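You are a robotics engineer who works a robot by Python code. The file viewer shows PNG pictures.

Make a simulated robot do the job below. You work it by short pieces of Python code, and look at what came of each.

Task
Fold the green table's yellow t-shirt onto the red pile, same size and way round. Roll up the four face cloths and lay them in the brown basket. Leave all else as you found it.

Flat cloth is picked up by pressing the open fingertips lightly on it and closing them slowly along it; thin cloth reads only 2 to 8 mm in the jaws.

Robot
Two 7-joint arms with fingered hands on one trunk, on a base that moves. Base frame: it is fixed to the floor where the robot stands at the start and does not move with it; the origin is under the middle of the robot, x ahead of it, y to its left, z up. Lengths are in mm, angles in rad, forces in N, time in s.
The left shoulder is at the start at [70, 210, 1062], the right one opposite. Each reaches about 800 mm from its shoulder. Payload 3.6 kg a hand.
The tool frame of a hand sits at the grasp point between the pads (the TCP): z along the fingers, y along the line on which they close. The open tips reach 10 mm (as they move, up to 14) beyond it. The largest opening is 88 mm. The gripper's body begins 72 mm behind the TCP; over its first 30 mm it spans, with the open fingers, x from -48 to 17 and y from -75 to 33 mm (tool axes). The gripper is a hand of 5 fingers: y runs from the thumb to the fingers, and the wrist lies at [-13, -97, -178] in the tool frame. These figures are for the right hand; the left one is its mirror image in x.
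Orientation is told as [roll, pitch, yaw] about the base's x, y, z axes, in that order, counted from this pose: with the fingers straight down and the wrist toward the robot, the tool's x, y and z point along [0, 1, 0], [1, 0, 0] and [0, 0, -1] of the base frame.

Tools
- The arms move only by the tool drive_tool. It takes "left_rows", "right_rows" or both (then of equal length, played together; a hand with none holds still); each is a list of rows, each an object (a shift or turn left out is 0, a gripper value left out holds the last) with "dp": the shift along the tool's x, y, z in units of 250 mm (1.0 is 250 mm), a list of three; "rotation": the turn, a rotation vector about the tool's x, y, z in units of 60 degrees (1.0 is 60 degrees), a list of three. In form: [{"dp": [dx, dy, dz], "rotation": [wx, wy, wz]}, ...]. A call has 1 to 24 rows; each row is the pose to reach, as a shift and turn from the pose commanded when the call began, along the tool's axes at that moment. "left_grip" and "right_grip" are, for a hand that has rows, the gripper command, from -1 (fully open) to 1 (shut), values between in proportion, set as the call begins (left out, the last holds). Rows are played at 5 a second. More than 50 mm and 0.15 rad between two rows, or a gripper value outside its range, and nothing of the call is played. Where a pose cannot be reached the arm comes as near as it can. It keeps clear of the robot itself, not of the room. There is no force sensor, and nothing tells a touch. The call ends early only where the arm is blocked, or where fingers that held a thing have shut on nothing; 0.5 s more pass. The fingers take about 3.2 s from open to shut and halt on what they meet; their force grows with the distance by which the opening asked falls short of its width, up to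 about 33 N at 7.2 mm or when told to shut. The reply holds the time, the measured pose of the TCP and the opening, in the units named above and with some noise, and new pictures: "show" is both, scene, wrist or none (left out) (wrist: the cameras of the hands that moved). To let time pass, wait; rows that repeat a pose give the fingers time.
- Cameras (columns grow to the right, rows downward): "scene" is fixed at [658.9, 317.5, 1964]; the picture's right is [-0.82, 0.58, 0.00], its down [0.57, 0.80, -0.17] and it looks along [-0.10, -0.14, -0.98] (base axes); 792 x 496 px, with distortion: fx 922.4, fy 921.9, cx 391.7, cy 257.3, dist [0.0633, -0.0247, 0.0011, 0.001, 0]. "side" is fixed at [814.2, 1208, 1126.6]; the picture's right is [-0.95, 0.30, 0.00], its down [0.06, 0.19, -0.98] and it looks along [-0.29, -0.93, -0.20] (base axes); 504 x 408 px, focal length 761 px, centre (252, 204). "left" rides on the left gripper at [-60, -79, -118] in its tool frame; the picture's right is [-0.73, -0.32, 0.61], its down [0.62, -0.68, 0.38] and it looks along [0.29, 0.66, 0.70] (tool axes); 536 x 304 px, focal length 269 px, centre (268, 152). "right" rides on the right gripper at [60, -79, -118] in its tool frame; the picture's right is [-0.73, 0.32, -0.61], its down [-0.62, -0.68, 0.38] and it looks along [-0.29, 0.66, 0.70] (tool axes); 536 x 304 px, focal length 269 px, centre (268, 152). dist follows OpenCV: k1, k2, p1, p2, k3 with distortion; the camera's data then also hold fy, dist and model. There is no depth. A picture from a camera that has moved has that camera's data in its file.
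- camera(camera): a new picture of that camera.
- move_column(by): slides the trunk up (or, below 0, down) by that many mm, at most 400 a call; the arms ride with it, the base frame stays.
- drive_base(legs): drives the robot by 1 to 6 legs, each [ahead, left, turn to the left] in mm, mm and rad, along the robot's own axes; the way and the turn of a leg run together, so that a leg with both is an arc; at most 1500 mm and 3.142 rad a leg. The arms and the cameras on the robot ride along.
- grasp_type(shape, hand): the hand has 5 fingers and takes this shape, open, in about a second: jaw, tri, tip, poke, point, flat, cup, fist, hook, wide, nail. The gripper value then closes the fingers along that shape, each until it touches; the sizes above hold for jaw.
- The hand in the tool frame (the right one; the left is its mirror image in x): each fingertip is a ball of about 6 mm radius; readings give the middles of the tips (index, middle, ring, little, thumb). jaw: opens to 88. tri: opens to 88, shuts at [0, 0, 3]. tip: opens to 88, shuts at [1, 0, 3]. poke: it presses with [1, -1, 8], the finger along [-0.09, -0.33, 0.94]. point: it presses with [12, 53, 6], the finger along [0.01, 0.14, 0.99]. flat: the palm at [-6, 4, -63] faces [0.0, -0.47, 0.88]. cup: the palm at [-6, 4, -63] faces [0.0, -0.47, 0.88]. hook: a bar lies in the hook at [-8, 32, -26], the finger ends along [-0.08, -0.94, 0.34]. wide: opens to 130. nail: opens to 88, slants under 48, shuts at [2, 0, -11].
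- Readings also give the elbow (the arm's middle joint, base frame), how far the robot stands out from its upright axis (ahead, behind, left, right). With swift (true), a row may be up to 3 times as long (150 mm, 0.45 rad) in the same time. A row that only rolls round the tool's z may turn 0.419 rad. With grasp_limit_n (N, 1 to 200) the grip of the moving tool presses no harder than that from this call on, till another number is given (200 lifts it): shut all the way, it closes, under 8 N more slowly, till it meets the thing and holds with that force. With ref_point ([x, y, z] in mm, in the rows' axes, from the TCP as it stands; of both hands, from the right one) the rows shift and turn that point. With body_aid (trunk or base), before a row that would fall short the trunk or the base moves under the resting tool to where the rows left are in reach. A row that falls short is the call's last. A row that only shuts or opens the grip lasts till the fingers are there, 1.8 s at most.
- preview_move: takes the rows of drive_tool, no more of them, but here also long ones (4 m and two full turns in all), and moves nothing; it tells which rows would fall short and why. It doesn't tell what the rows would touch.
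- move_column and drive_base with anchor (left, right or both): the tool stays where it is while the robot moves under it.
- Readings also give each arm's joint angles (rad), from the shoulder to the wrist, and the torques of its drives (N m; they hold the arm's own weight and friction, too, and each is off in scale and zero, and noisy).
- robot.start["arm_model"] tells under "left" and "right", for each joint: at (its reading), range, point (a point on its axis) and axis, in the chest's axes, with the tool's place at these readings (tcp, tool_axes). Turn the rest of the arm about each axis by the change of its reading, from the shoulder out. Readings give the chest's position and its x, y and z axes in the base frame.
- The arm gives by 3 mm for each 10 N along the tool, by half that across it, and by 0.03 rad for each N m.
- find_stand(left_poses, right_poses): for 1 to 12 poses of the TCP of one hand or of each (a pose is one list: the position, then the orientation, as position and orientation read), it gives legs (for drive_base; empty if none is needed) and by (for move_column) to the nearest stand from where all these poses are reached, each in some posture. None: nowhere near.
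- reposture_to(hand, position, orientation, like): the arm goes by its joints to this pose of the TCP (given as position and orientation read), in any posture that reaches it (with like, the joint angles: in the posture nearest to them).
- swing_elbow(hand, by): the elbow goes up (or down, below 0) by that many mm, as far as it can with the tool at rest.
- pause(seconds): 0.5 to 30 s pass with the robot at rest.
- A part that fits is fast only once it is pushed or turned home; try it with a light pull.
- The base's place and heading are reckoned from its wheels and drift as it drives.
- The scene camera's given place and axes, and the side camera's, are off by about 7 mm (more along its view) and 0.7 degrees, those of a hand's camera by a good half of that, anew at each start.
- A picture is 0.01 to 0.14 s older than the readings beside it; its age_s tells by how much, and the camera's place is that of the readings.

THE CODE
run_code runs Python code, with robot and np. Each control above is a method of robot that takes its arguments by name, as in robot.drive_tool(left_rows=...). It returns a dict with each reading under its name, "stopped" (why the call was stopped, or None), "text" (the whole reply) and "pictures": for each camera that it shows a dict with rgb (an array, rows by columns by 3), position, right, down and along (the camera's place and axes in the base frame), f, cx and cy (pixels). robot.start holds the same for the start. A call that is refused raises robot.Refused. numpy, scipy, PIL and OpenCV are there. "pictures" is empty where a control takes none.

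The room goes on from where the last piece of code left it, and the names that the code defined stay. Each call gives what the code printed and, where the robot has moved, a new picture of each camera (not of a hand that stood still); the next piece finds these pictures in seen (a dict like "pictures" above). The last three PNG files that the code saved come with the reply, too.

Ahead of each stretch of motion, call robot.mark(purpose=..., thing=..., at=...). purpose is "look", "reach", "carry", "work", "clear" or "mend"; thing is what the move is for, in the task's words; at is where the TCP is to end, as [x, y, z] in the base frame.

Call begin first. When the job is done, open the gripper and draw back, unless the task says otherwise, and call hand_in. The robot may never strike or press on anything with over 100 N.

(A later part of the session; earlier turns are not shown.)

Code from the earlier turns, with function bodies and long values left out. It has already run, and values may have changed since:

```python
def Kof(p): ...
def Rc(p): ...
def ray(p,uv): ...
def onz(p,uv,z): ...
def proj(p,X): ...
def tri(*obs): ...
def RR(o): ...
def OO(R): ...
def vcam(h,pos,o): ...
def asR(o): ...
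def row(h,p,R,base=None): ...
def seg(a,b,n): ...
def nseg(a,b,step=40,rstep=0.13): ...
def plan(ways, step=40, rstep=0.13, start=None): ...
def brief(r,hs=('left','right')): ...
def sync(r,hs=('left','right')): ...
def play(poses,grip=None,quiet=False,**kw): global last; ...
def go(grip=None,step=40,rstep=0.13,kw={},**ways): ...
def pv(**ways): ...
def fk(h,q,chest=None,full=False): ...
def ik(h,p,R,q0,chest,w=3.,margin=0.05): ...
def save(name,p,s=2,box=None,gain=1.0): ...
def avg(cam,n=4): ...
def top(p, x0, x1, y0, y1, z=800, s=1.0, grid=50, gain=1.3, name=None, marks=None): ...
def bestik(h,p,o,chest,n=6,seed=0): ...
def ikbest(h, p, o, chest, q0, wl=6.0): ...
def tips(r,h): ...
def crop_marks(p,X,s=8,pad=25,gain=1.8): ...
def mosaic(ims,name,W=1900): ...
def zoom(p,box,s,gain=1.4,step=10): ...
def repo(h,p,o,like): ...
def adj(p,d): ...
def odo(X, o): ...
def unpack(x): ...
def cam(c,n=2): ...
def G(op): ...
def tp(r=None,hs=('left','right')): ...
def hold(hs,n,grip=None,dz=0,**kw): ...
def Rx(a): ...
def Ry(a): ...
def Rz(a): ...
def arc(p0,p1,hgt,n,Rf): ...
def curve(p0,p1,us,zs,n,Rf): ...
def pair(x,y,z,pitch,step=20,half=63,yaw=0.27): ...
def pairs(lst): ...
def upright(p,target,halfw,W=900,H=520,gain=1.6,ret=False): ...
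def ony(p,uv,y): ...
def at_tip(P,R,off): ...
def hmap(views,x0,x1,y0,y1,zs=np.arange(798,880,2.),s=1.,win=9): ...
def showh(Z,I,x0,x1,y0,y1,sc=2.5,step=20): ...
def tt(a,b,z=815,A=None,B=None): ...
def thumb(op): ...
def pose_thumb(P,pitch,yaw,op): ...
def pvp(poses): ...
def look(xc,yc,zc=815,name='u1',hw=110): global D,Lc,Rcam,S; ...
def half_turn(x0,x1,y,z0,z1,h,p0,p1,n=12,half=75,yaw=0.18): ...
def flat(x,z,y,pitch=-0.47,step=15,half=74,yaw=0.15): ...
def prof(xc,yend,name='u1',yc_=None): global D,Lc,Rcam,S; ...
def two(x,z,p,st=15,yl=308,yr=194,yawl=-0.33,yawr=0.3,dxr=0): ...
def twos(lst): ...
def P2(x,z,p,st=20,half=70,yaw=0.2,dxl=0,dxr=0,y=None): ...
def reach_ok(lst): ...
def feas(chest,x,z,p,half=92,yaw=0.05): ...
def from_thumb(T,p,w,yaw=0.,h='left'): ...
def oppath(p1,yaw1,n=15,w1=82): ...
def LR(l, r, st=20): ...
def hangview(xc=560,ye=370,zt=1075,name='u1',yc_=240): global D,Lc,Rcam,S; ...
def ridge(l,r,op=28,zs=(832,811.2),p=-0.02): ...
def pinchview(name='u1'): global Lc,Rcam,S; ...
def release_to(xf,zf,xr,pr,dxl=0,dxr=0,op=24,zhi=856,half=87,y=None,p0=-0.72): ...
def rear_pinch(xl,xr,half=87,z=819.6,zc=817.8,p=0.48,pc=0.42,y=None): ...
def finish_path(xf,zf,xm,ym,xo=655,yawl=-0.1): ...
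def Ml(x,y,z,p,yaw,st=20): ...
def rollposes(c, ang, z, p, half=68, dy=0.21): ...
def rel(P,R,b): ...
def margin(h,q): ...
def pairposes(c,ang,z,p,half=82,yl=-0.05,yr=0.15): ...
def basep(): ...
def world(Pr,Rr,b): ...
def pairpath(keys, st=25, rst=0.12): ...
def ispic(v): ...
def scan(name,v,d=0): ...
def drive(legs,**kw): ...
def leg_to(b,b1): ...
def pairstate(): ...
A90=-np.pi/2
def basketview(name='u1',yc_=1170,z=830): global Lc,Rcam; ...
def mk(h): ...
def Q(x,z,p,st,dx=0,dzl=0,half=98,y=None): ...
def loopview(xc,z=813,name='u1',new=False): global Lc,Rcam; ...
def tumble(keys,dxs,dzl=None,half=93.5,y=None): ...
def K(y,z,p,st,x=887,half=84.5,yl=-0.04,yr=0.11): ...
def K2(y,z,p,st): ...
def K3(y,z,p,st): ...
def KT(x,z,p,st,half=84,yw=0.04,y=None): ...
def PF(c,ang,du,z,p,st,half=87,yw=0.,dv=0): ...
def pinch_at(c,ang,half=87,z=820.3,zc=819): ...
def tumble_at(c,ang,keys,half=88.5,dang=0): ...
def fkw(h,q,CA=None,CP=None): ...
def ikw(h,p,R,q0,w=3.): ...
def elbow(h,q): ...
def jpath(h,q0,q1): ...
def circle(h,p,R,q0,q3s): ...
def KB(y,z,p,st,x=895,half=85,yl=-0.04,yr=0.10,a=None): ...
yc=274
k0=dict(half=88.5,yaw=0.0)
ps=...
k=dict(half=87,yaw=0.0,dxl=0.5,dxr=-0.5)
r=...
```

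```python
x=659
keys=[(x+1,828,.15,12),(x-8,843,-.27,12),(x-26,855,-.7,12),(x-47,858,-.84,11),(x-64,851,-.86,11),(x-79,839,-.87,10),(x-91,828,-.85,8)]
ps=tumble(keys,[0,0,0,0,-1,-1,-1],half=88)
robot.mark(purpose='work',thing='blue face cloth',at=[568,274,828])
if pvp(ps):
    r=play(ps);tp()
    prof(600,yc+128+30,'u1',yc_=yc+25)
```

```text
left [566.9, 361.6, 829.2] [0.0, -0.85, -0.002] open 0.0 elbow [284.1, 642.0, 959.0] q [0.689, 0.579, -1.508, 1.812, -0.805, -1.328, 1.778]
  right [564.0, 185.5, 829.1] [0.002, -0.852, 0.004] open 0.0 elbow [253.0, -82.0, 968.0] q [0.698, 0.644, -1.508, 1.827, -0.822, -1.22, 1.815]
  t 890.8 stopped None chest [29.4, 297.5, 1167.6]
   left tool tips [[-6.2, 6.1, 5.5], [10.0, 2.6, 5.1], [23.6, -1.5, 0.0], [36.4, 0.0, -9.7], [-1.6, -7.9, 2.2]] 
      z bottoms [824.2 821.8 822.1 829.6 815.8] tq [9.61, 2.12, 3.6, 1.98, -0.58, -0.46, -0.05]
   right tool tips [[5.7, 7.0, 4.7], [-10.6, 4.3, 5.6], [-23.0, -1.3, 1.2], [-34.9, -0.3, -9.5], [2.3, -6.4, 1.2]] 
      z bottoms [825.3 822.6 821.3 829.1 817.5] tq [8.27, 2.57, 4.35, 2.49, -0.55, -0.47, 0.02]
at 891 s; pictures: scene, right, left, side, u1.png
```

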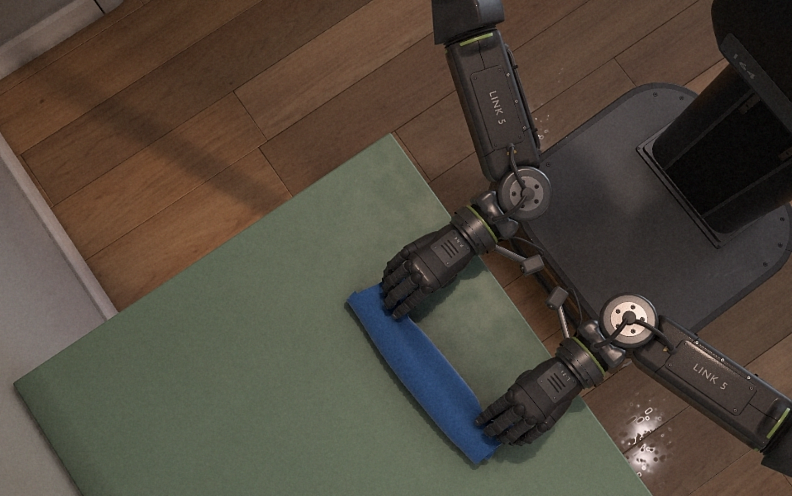

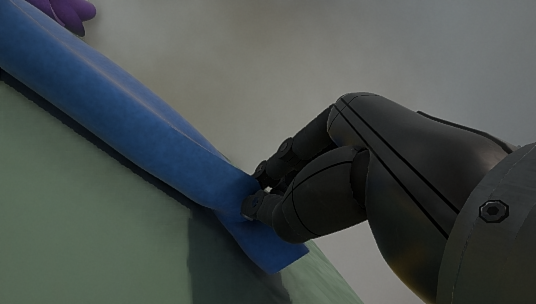

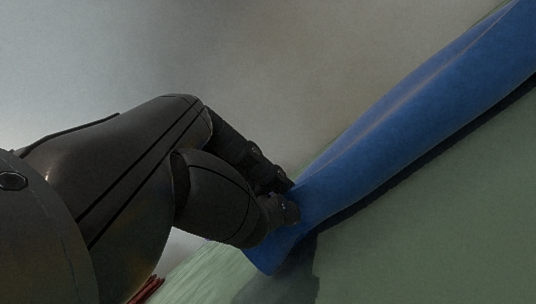

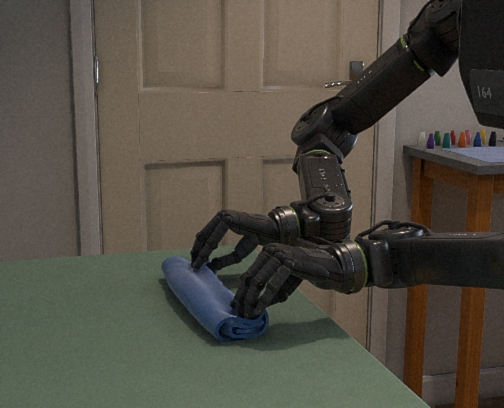

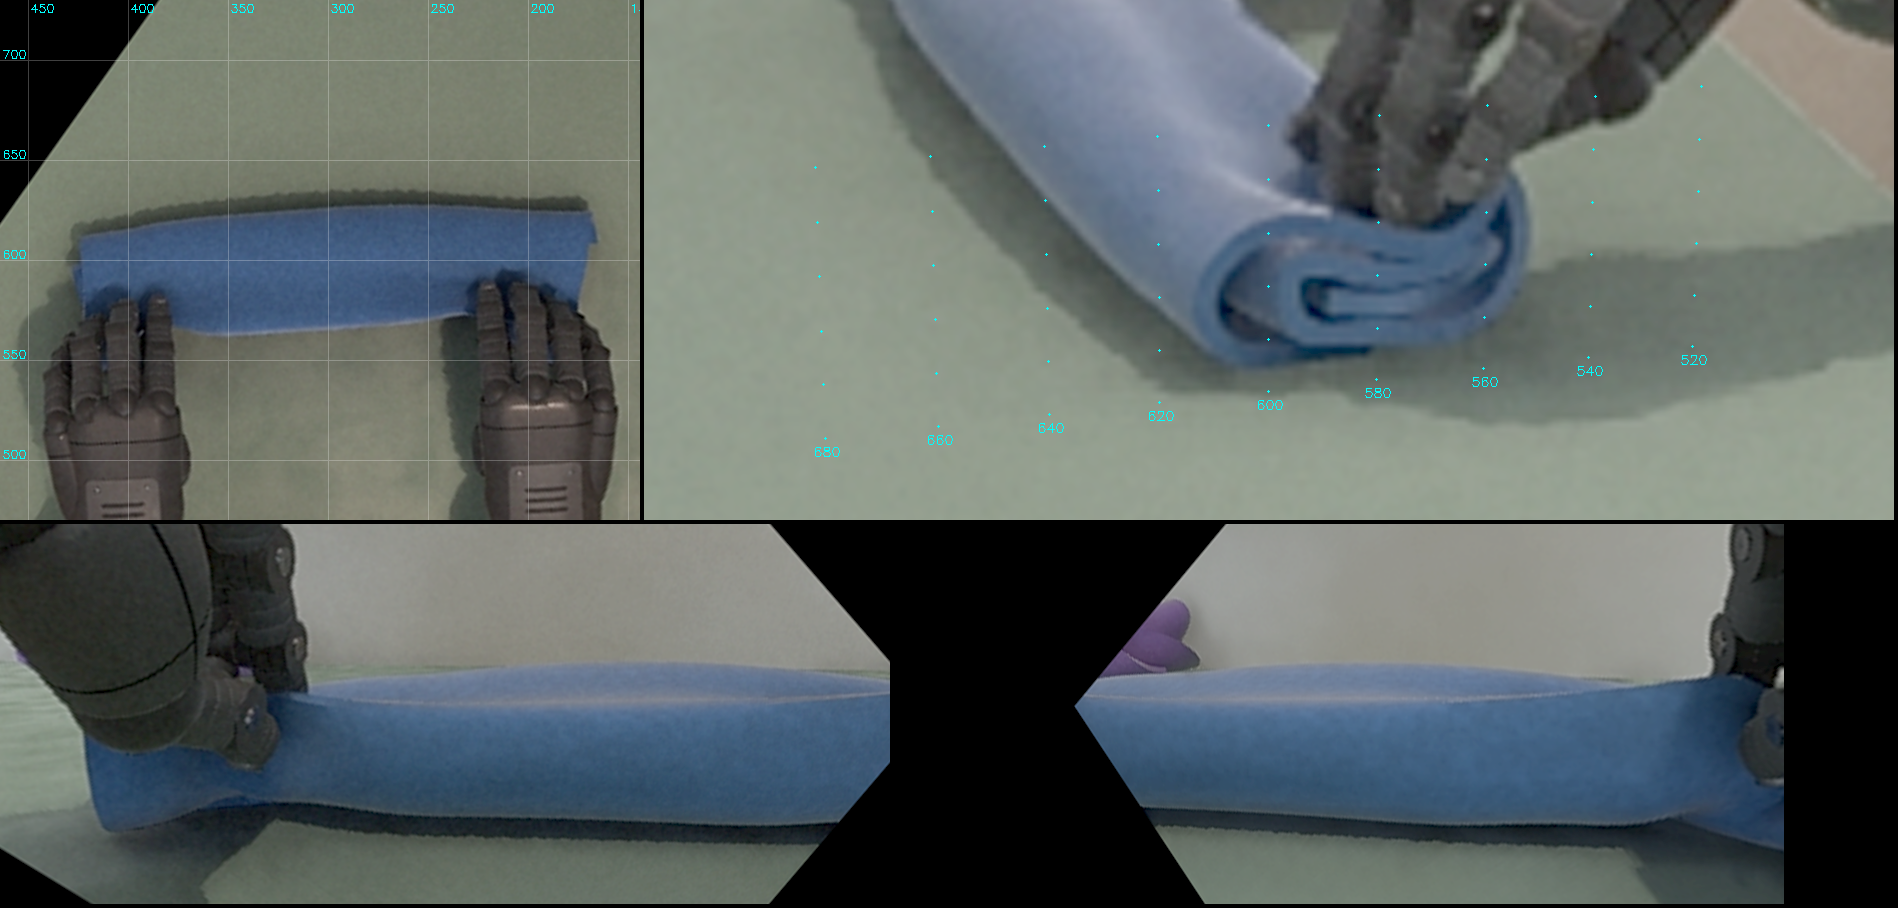

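```python
k=dict(half=88,yaw=0.0)
ps1=plan(twos([P2(563,835,-0.83,2.1,**k),P2(553,843,-0.78,7,**k),P2(558,868,-0.5,15,**k)]),rstep=0.14)
ps2k=[P2(576,878,-0.2,8,half=86,yaw=0.02),P2(594,872,0.1,8,half=84,yaw=0.04)]
robot.mark(purpose='reach',thing='blue face cloth',at=[594,274,872])
if pvp(plan(twos([P2(563,835,-0.83,2.1,**k),P2(553,843,-0.78,7,**k),P2(558,868,-0.5,15,**k)]+ps2k),rstep=0.14)):
    play(ps1,{'left':G(26),'right':G(26)},quiet=True)
    ps2=plan(twos(ps2k),rstep=0.07)
    if pvp(ps2):
        play(ps2,{'left':G(82),'right':G(82)})
        prof(600,yc+128+30,'u1',yc_=yc+25);loopview(600,820,'u2')
```

```text
left [592.8, 357.5, 872.3] [-0.005, 0.101, -0.042] open 80.7 elbow [370.0, 631.0, 1076.0] q [1.218, 0.546, -1.442, 1.689, 0.763, -1.319, 1.194]
  right [592.5, 190.5, 872.8] [0.007, 0.098, 0.044] open 80.3 elbow [337.0, -62.0, 1058.0] q [1.136, 0.557, -1.321, 1.676, 0.744, -1.312, 1.037]
  t 896.8 stopped None chest [31.0, 297.5, 1167.8]
at 897 s; pictures: scene, right, left, side, u1.png, u2.png
```

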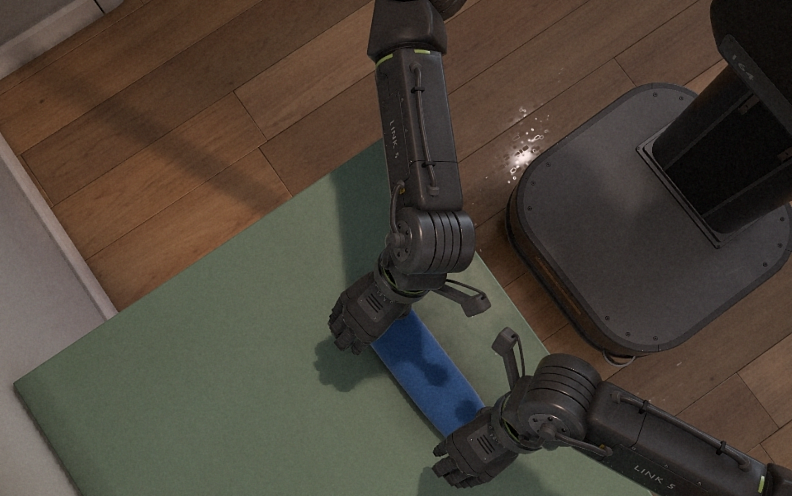

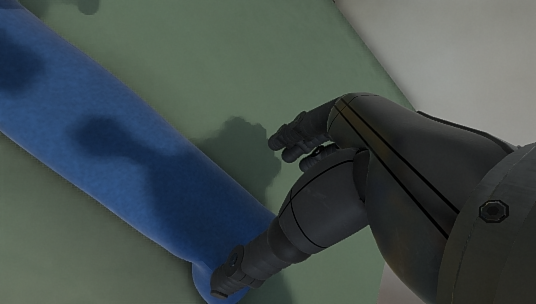

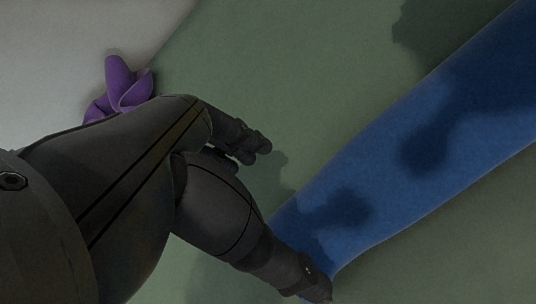

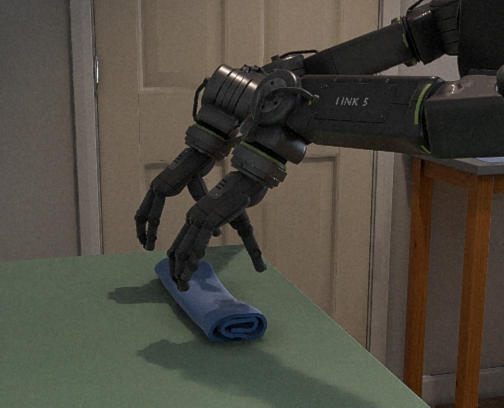

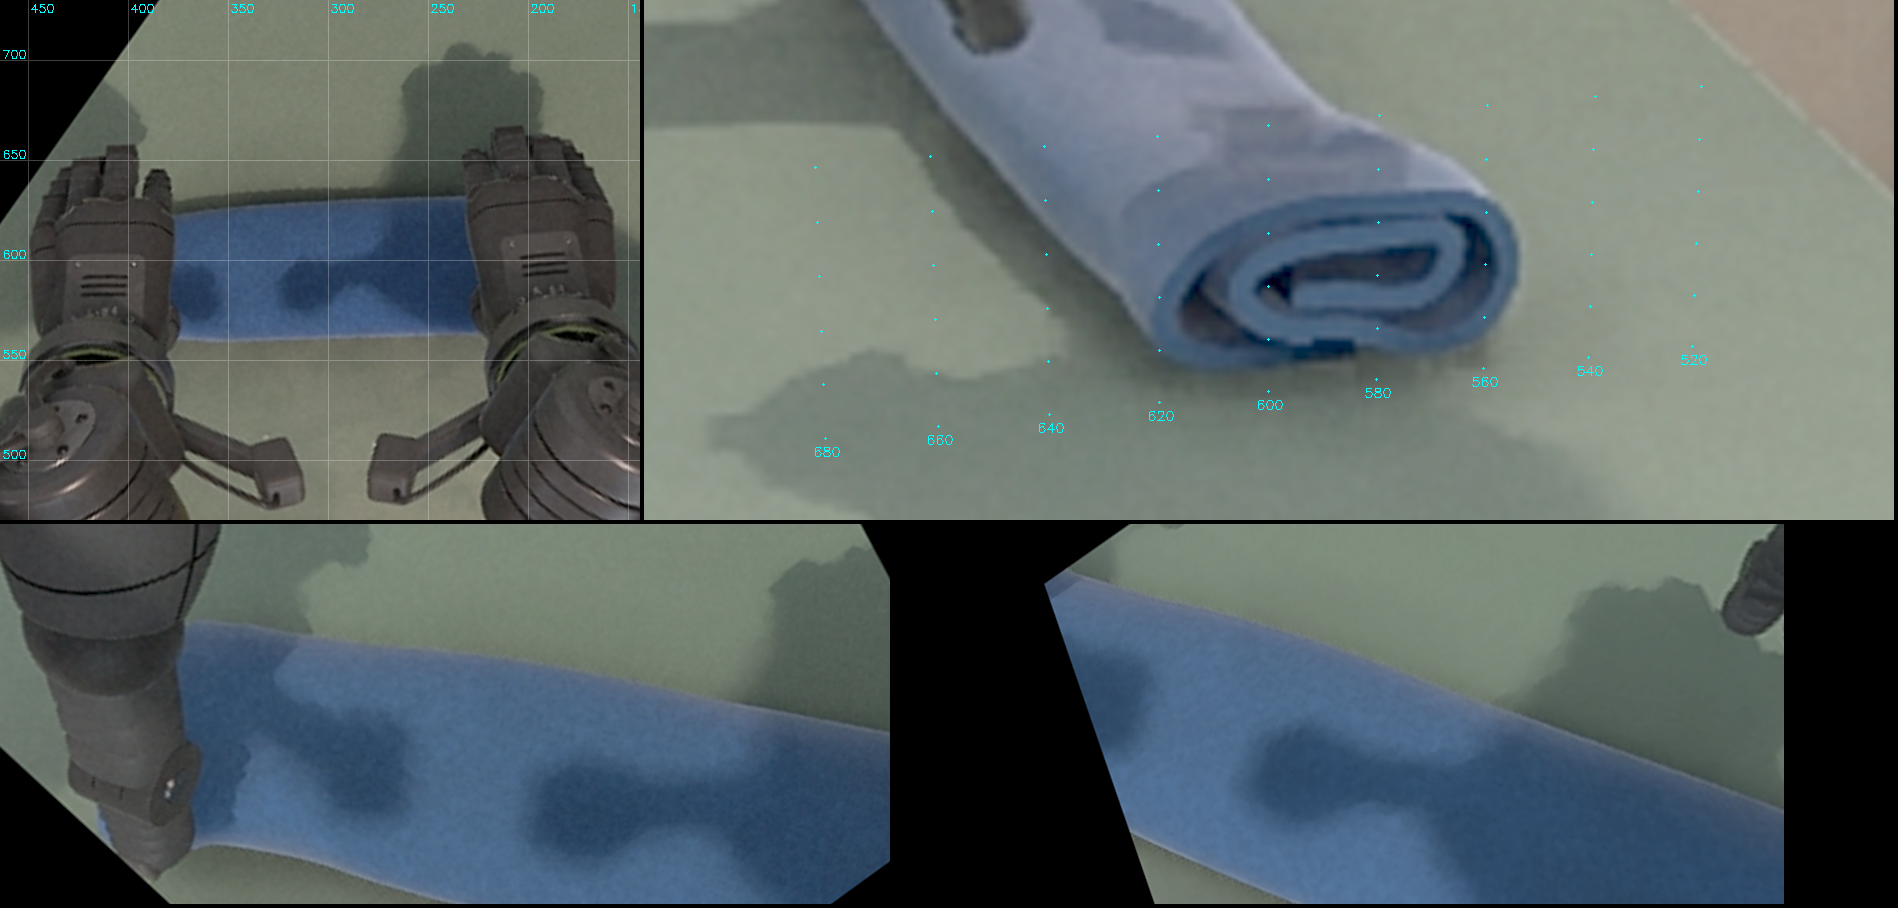

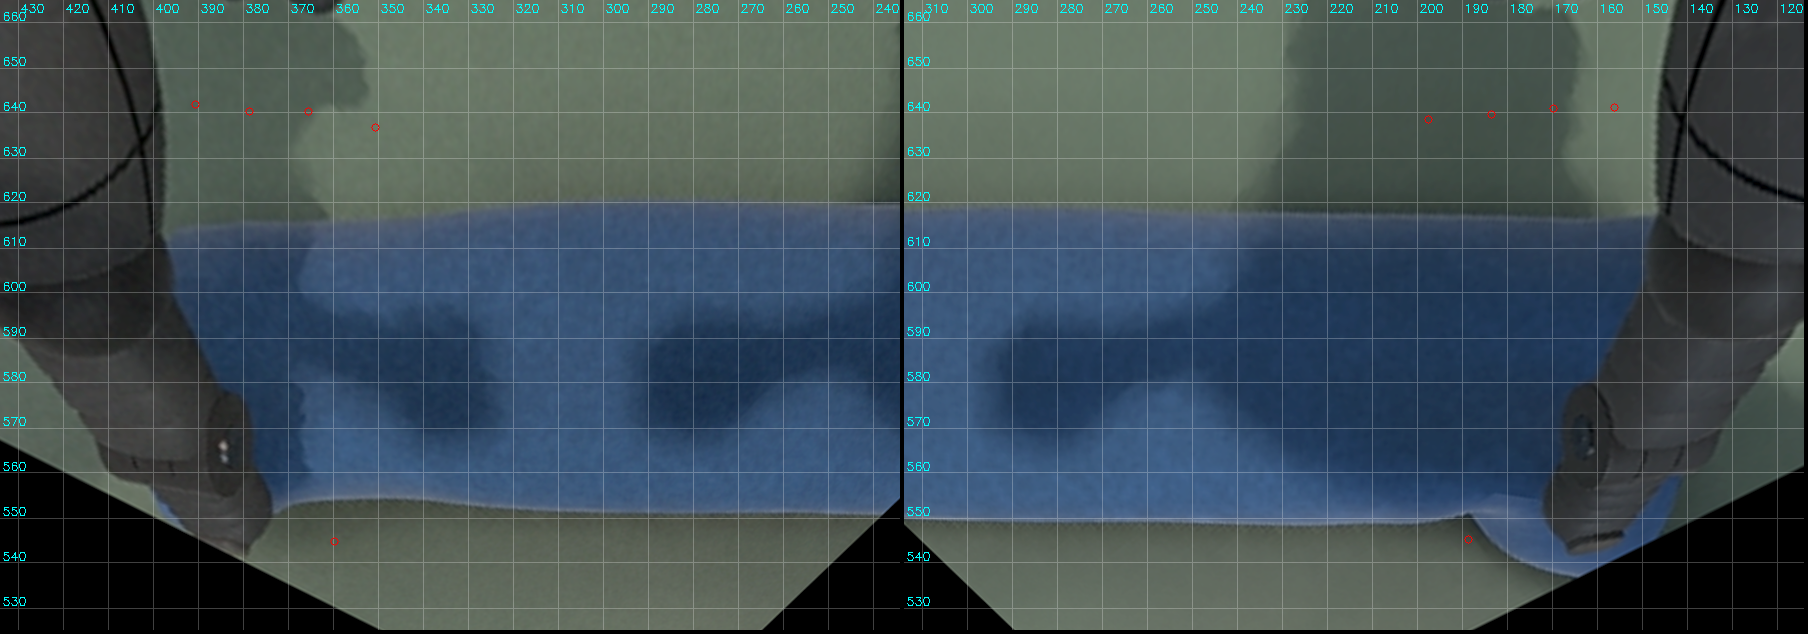

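```python
s=pairstate()
ps=pairpath([s,(585,272,0,858,0.1,84,-0.04,0.04,9),(584.5,272,0,817.5,0.1,84,-0.04,0.04,11)])
robot.mark(purpose='reach',thing='blue face cloth',at=[584,272,815])
if pvp(ps):
    play(ps,quiet=True)
    ps=pairpath([pairstate(),(584.5,272,0,814.5,0.1,84,-0.04,0.04,0.34)])
    play(ps,{'left':G(38),'right':G(38)});tp()
    prof(590,yc+128+30,'u1',yc_=yc+25)
```

```text
left [583.6, 355.9, 815.4] [-0.005, 0.1, -0.042] open 16.4 elbow [366.0, 626.0, 1059.0] q [1.168, 0.531, -1.55, 1.639, 0.681, -1.206, 1.271]
  right [582.5, 188.4, 815.5] [0.007, 0.096, 0.044] open 16.4 elbow [329.0, -62.0, 1043.0] q [1.084, 0.56, -1.428, 1.634, 0.665, -1.187, 1.107]
  t 901.7 stopped None chest [30.2, 297.4, 1167.9]
   left tool tips [[-4.7, 15.1, 3.5], [10.0, 12.2, 2.5], [22.9, 8.7, 0.7], [36.2, 9.9, -10.4], [-0.3, -14.7, 2.0]] 
      z bottoms [804.4 805.6 807.7 818.6 808.9] tq [12.26, 1.47, 4.31, 0.74, -0.18, 0.02, -0.07]
   right tool tips [[4.4, 13.4, 4.0], [-9.2, 14.9, 3.3], [-23.0, 8.6, 0.0], [-35.4, 10.6, -9.7], [-0.3, -15.0, 2.3]] 
      z bottoms [804.3 804.7 808.5 817.9 808.6] tq [10.54, 1.51, 4.75, 2.36, -0.2, 0.09, -0.03]
at 902 s; pictures: scene, right, left, side, u1.png
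```

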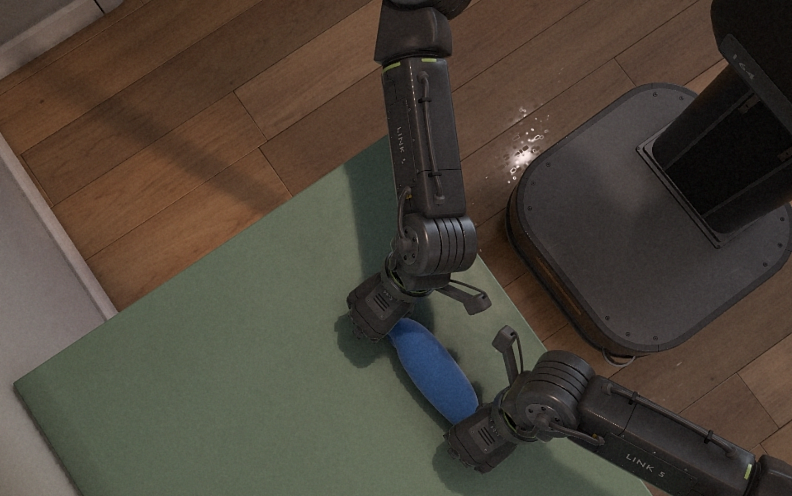

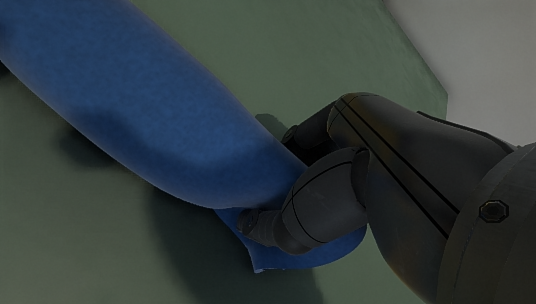

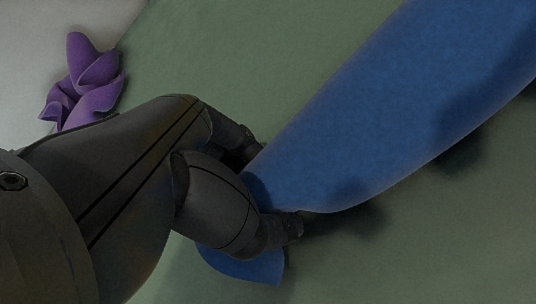

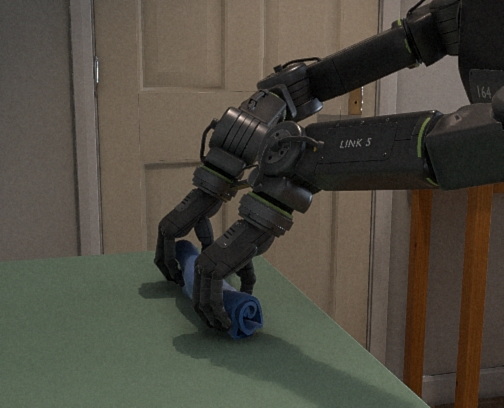

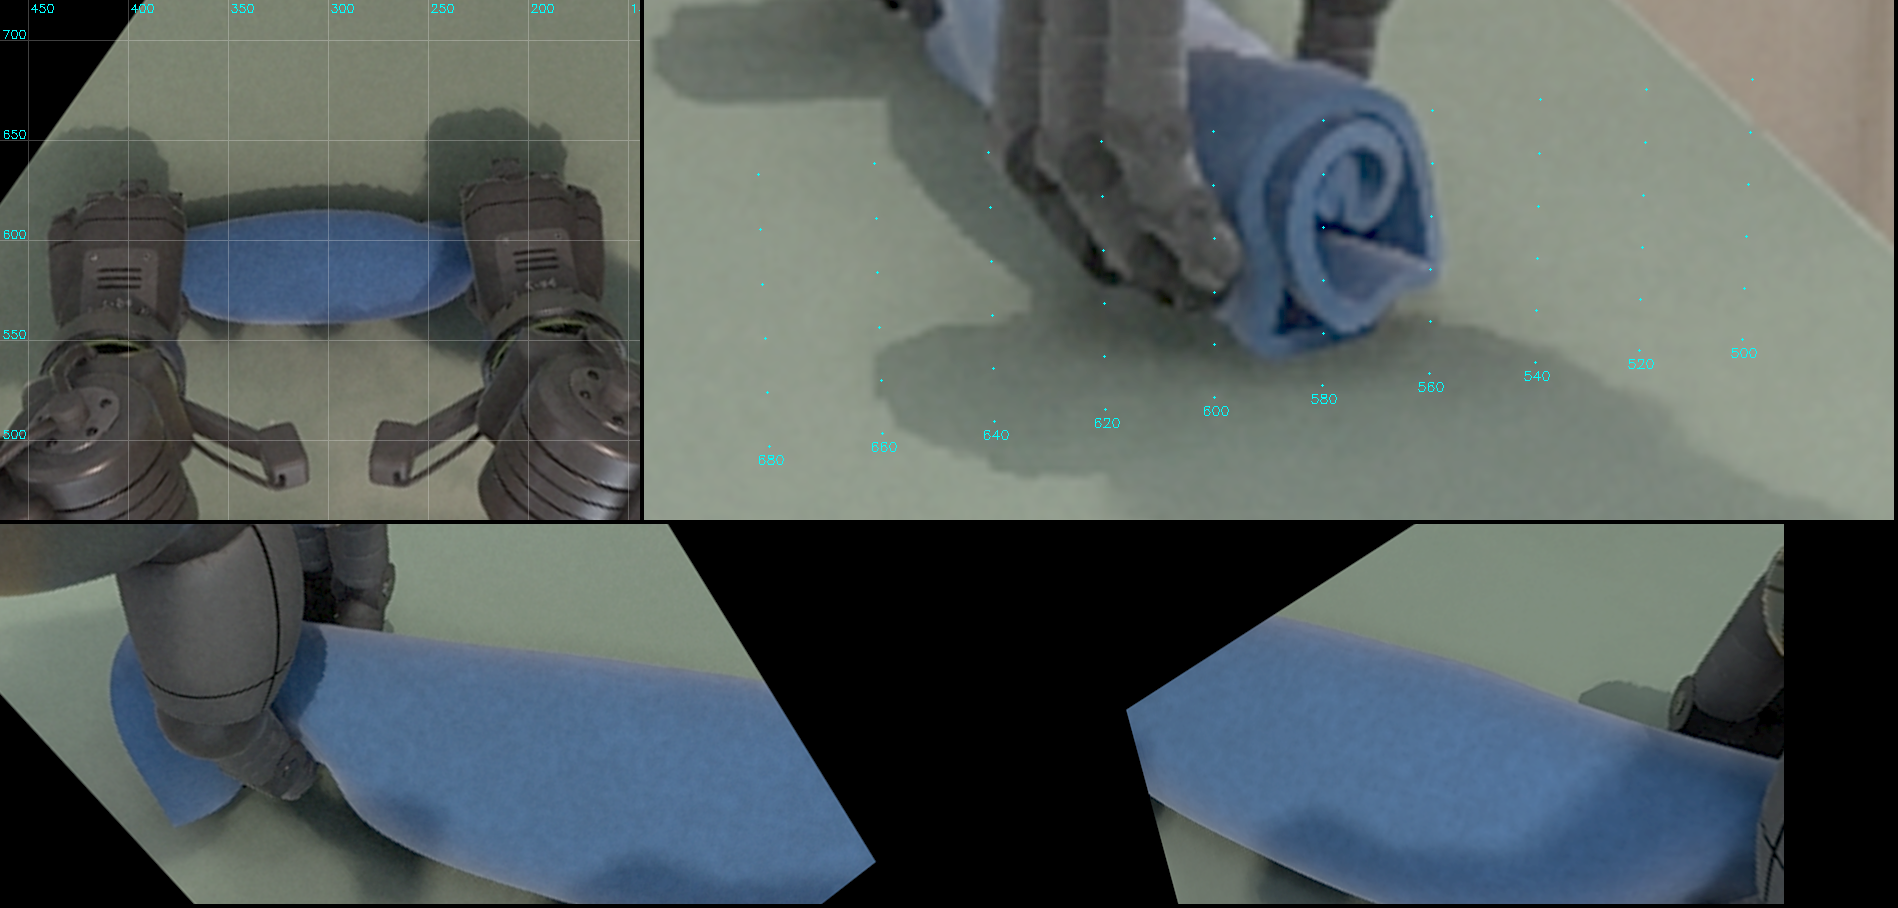

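```python
s=pairstate()
ps=pairpath([s,(584.5,272,0,845,0.1,84.5,-0.04,0.04,10),(585,273,-0.02,905,0.03,85,-0.04,0.06,20),(587,274,-0.035,965,-0.08,85,-0.04,0.08,22)])
robot.mark(purpose='carry',thing='blue face cloth',at=[587,274,965])
if pvp(ps):
    play(ps);tp()
    hangview(587,274+130+30,965,'u1',yc_=274)
```

```text
left [588.6, 358.7, 965.8] [0.0, -0.078, -0.073] open 16.4 elbow [376.0, 651.0, 1180.0] q [1.627, 0.623, -1.745, 1.909, 0.838, -1.244, 1.424]
  right [582.2, 188.9, 965.5] [-0.009, -0.077, 0.045] open 16.8 elbow [343.0, -90.0, 1166.0] q [1.564, 0.66, -1.67, 1.918, 0.824, -1.248, 1.33]
  t 904.6 stopped None chest [30.7, 297.5, 1170.6]
   left tool tips [[-4.7, 15.1, 3.5], [10.0, 12.2, 2.5], [22.9, 8.7, 0.7], [36.2, 9.9, -10.4], [-0.3, -14.7, 2.0]] 
      z bottoms [957.5 958.3 959.8 970.9 956.7] tq [13.65, 1.02, 5.97, -0.75, -0.57, -0.04, -0.08]
   right tool tips [[4.4, 13.4, 4.0], [-8.8, 13.8, 2.6], [-23.0, 8.6, 0.0], [-35.4, 10.6, -9.7], [1.0, -14.8, 1.4]] 
      z bottoms [956.5 958.  960.4 970.3 957. ] tq [12.11, -0.37, 5.63, -0.35, -0.62, 0.11, -0.02]
at 905 s; pictures: scene, right, left, side, u1.png
```

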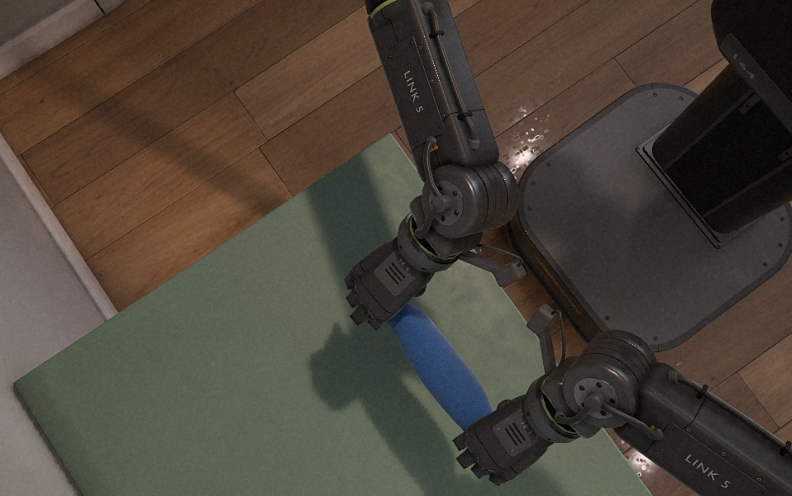

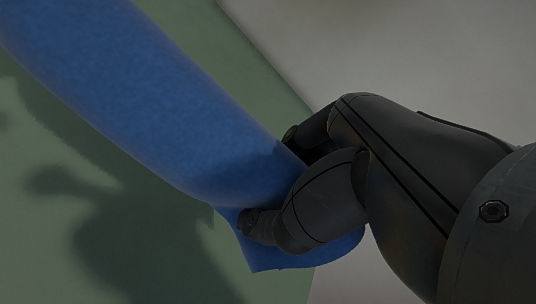

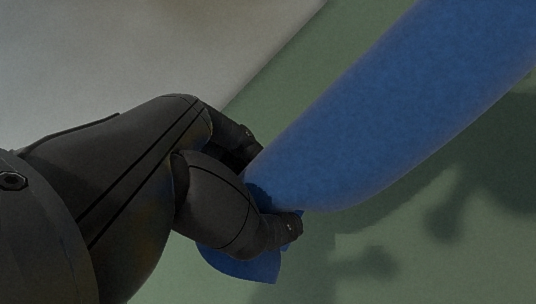

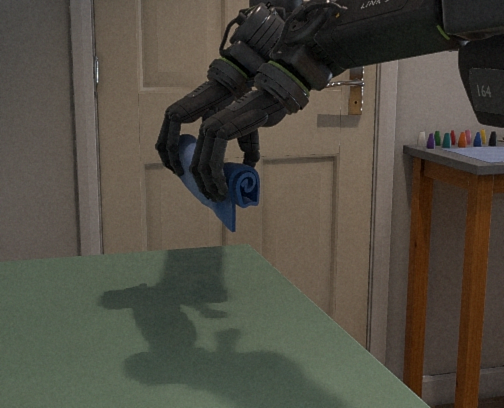

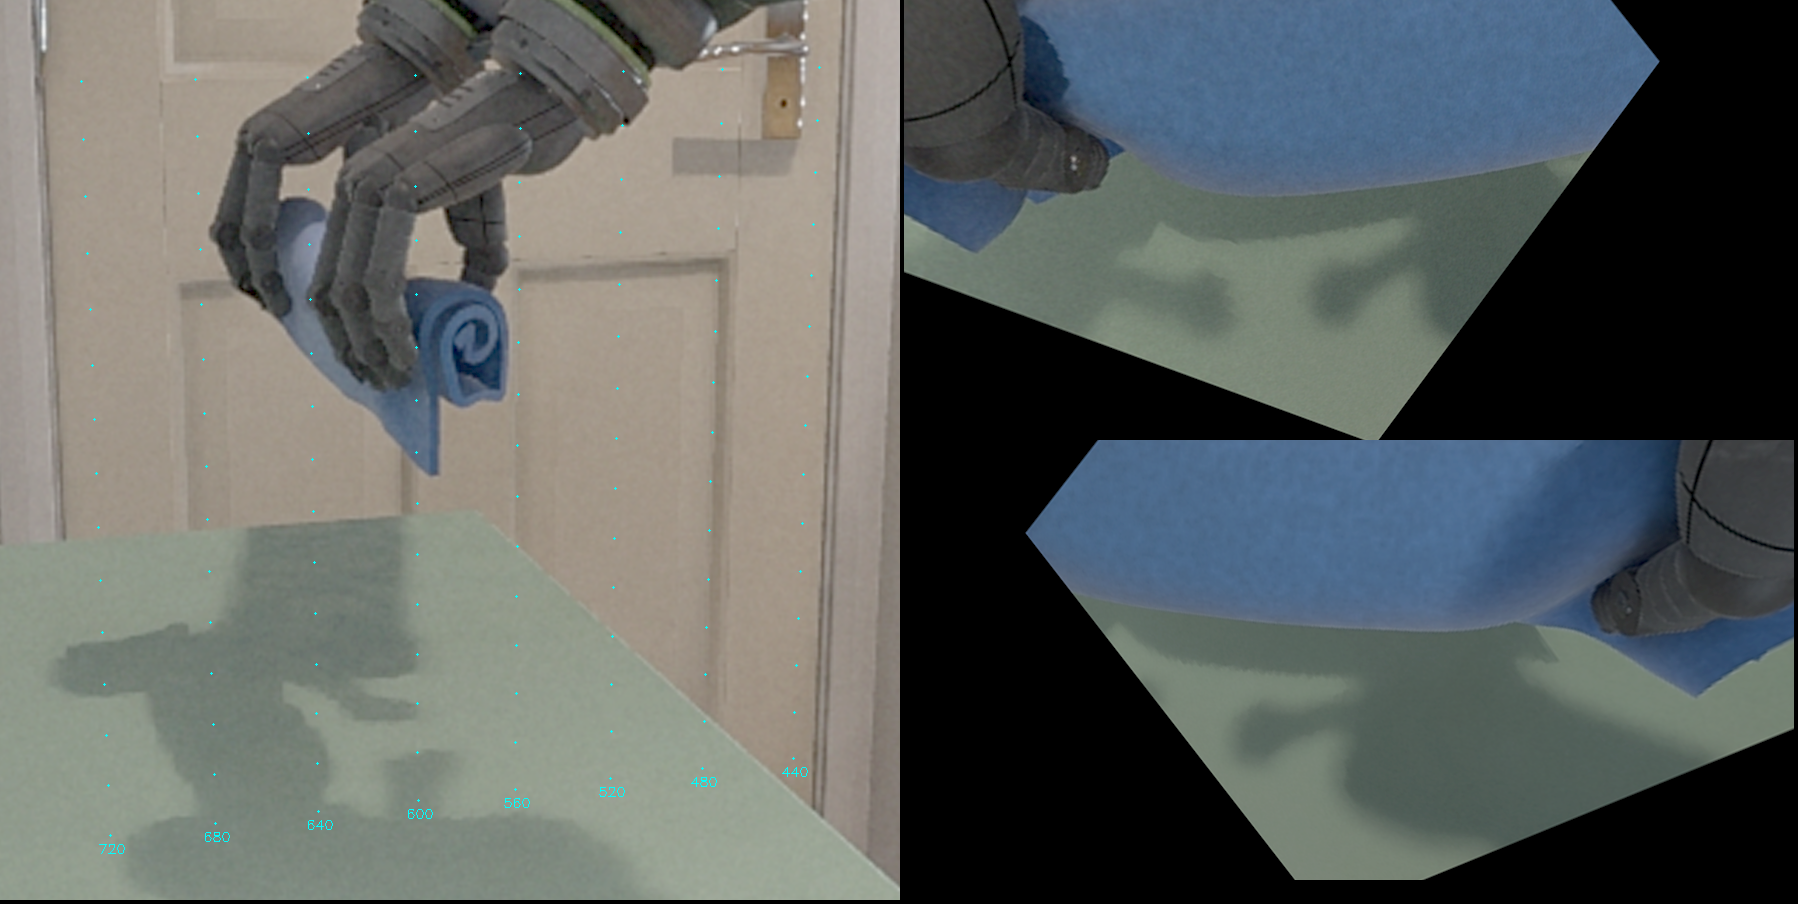

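```python
b=basep();b1=(155,1075,-0.03);b2=(368,1125,-0.03);b3=(408,1505,-0.70)
robot.mark(purpose='carry',thing='blue face cloth',at=[830,1150,965])
r=drive([leg_to(b,b1),leg_to(b1,b2),leg_to(b2,b3)]);brief(r);tp()
print(np.round(pairstate(),2))
Lc=cam('left',2);Rcam=cam('right',2)
mosaic([top(Lc,700,1100,980,1380,858,2.2,grid=20),top(Rcam,700,1100,980,1380,858,2.2,grid=20)],'u1')
```

```text
base [424.9, 1480.4, -0.695] stopped None t 912.7
  left [907.4, 1184.9, 965.4] [0.0, -0.078, -0.731] open 16.0 elbow [917.0, 1545.9, 1180.0] q [1.623, 0.625, -1.744, 1.911, 0.836, -1.246, 1.424]
  right [798.5, 1054.1, 965.5] [-0.005, -0.08, -0.611] open 16.0 elbow [438.0, 979.0, 1165.0] q [1.562, 0.663, -1.669, 1.922, 0.817, -1.244, 1.333]
  t 912.7 stopped None chest [428.4, 1477.1, 1170.6]
   left tool tips [[-4.7, 15.1, 3.5], [10.0, 12.2, 2.5], [22.9, 8.7, 0.7], [36.2, 9.9, -10.4], [-0.3, -14.7, 2.0]] 
      z bottoms [957.1 957.9 959.4 970.5 956.3] tq [13.58, 0.29, 5.57, -0.84, -0.48, 0.18, -0.06]
   right tool tips [[4.4, 13.4, 4.0], [-8.8, 13.8, 2.6], [-23.0, 8.6, 0.0], [-35.4, 10.6, -9.7], [-0.1, -15.0, 2.4]] 
      z bottoms [956.6 958.1 960.3 970.2 955.9] tq [12.7, -0.18, 6.09, 0.0, -0.4, 0.09, -0.07]
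[ 852.95 1119.5    -0.69  965.45   -0.08   85.1    -0.04    0.08]
at 913 s; pictures: scene, right, left, side, u1.png
```

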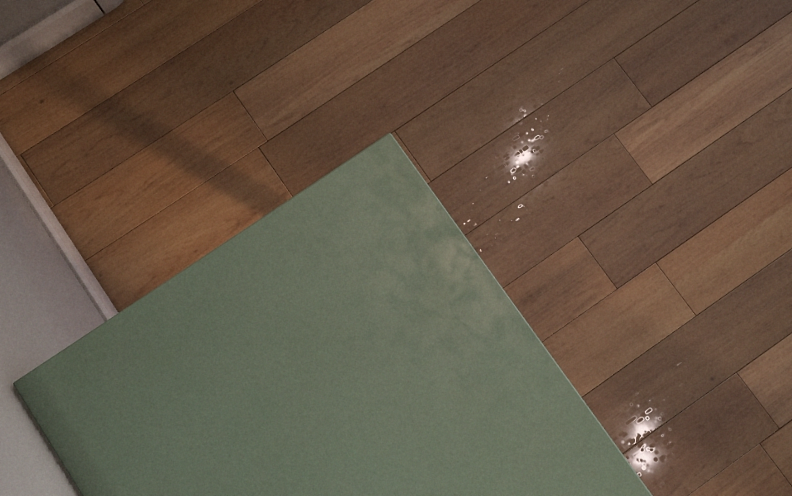

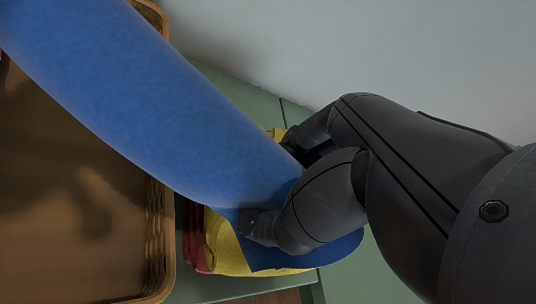

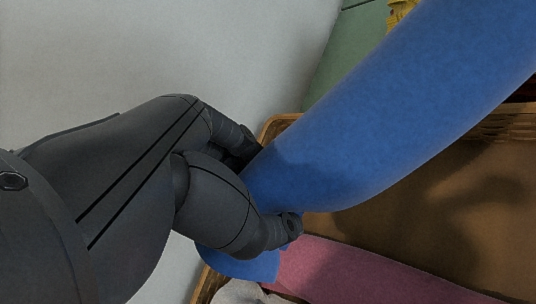

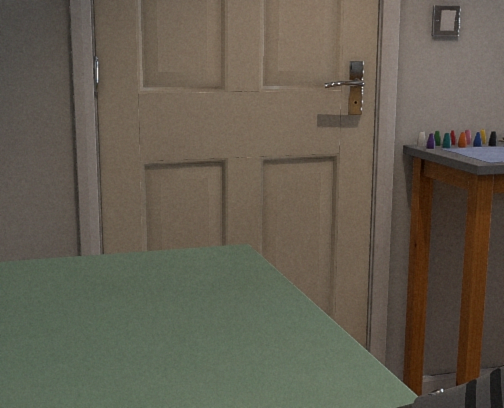

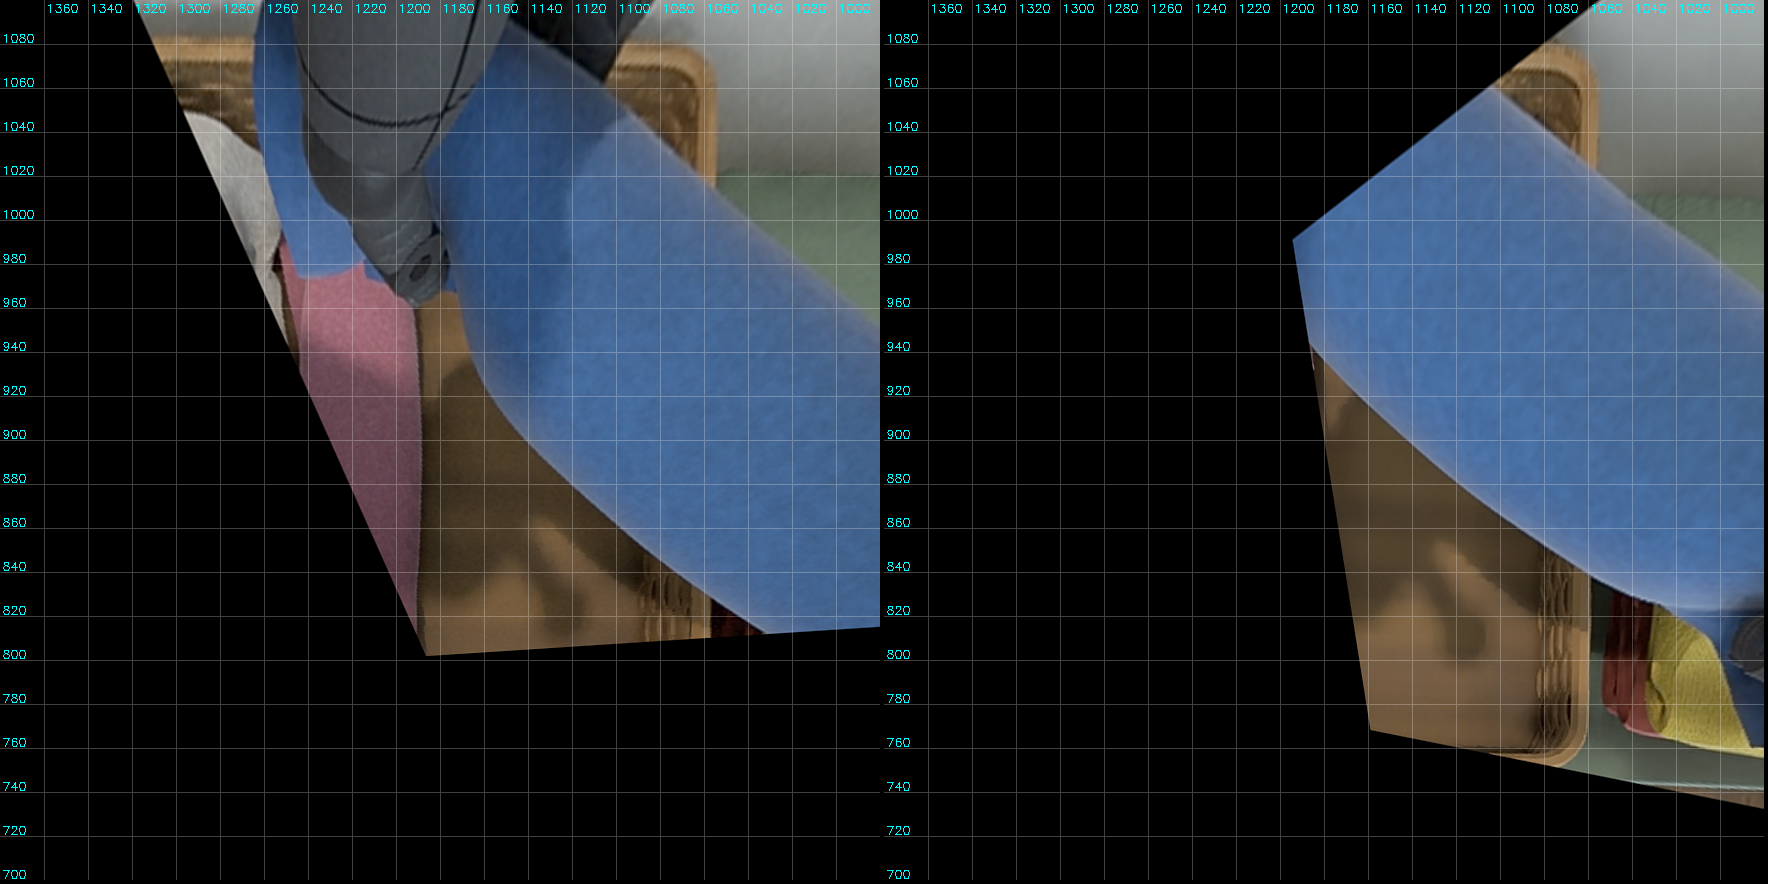

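```python
A=A90-0.02
def KB(y,z,p,st,x=914,half=85,yl=-0.04,yr=0.10,a=None): return (x,y,A if a is None else a,z,p,half,yl,yr,st)
s=pairstate()
keys=[s,(880,1155,-1.15,955,-0.08,85,-0.04,0.09,22),KB(1180,915,-0.08,20,x=912),KB(1181,880,-0.08,16)]
full=keys+[KB(1180,842,-0.08,10),KB(1168,831,-0.1,6),KB(1158,822,-0.12,5),KB(1172,826,-0.12,3),KB(1175,900,-0.1,15)]
robot.mark(purpose='carry',thing='blue face cloth',at=[914,1158,822])
if pvp(pairpath(full)):
    play(pairpath(keys))
    Lc=cam('left',2);Rcam=cam('right',2)
    mosaic([top(Lc,740,1090,1090,1300,822,2.2,grid=20),top(Rcam,740,1090,1090,1300,822,2.2,grid=20),np.vstack([upright(Lc,(950,1190,840),110,900,380),upright(Rcam,(875,1190,840),110,900,380)])],'u1')
```

```text
left [998.9, 1178.7, 880.8] [0.004, -0.08, -1.63] open 16.0 elbow [915.0, 1557.0, 1122.0] q [1.393, 0.651, -1.662, 1.262, 1.822, -0.661, -0.503]
  right [829.0, 1182.1, 879.3] [-0.012, -0.084, -1.49] open 16.0 elbow [622.0, 1154.0, 1230.0] q [1.838, -0.211, -2.276, 1.499, 1.438, -1.414, 2.496]
  t 916.1 stopped None chest [429.2, 1477.6, 1170.2]
at 916 s; pictures: scene, right, left, side, u1.png
```

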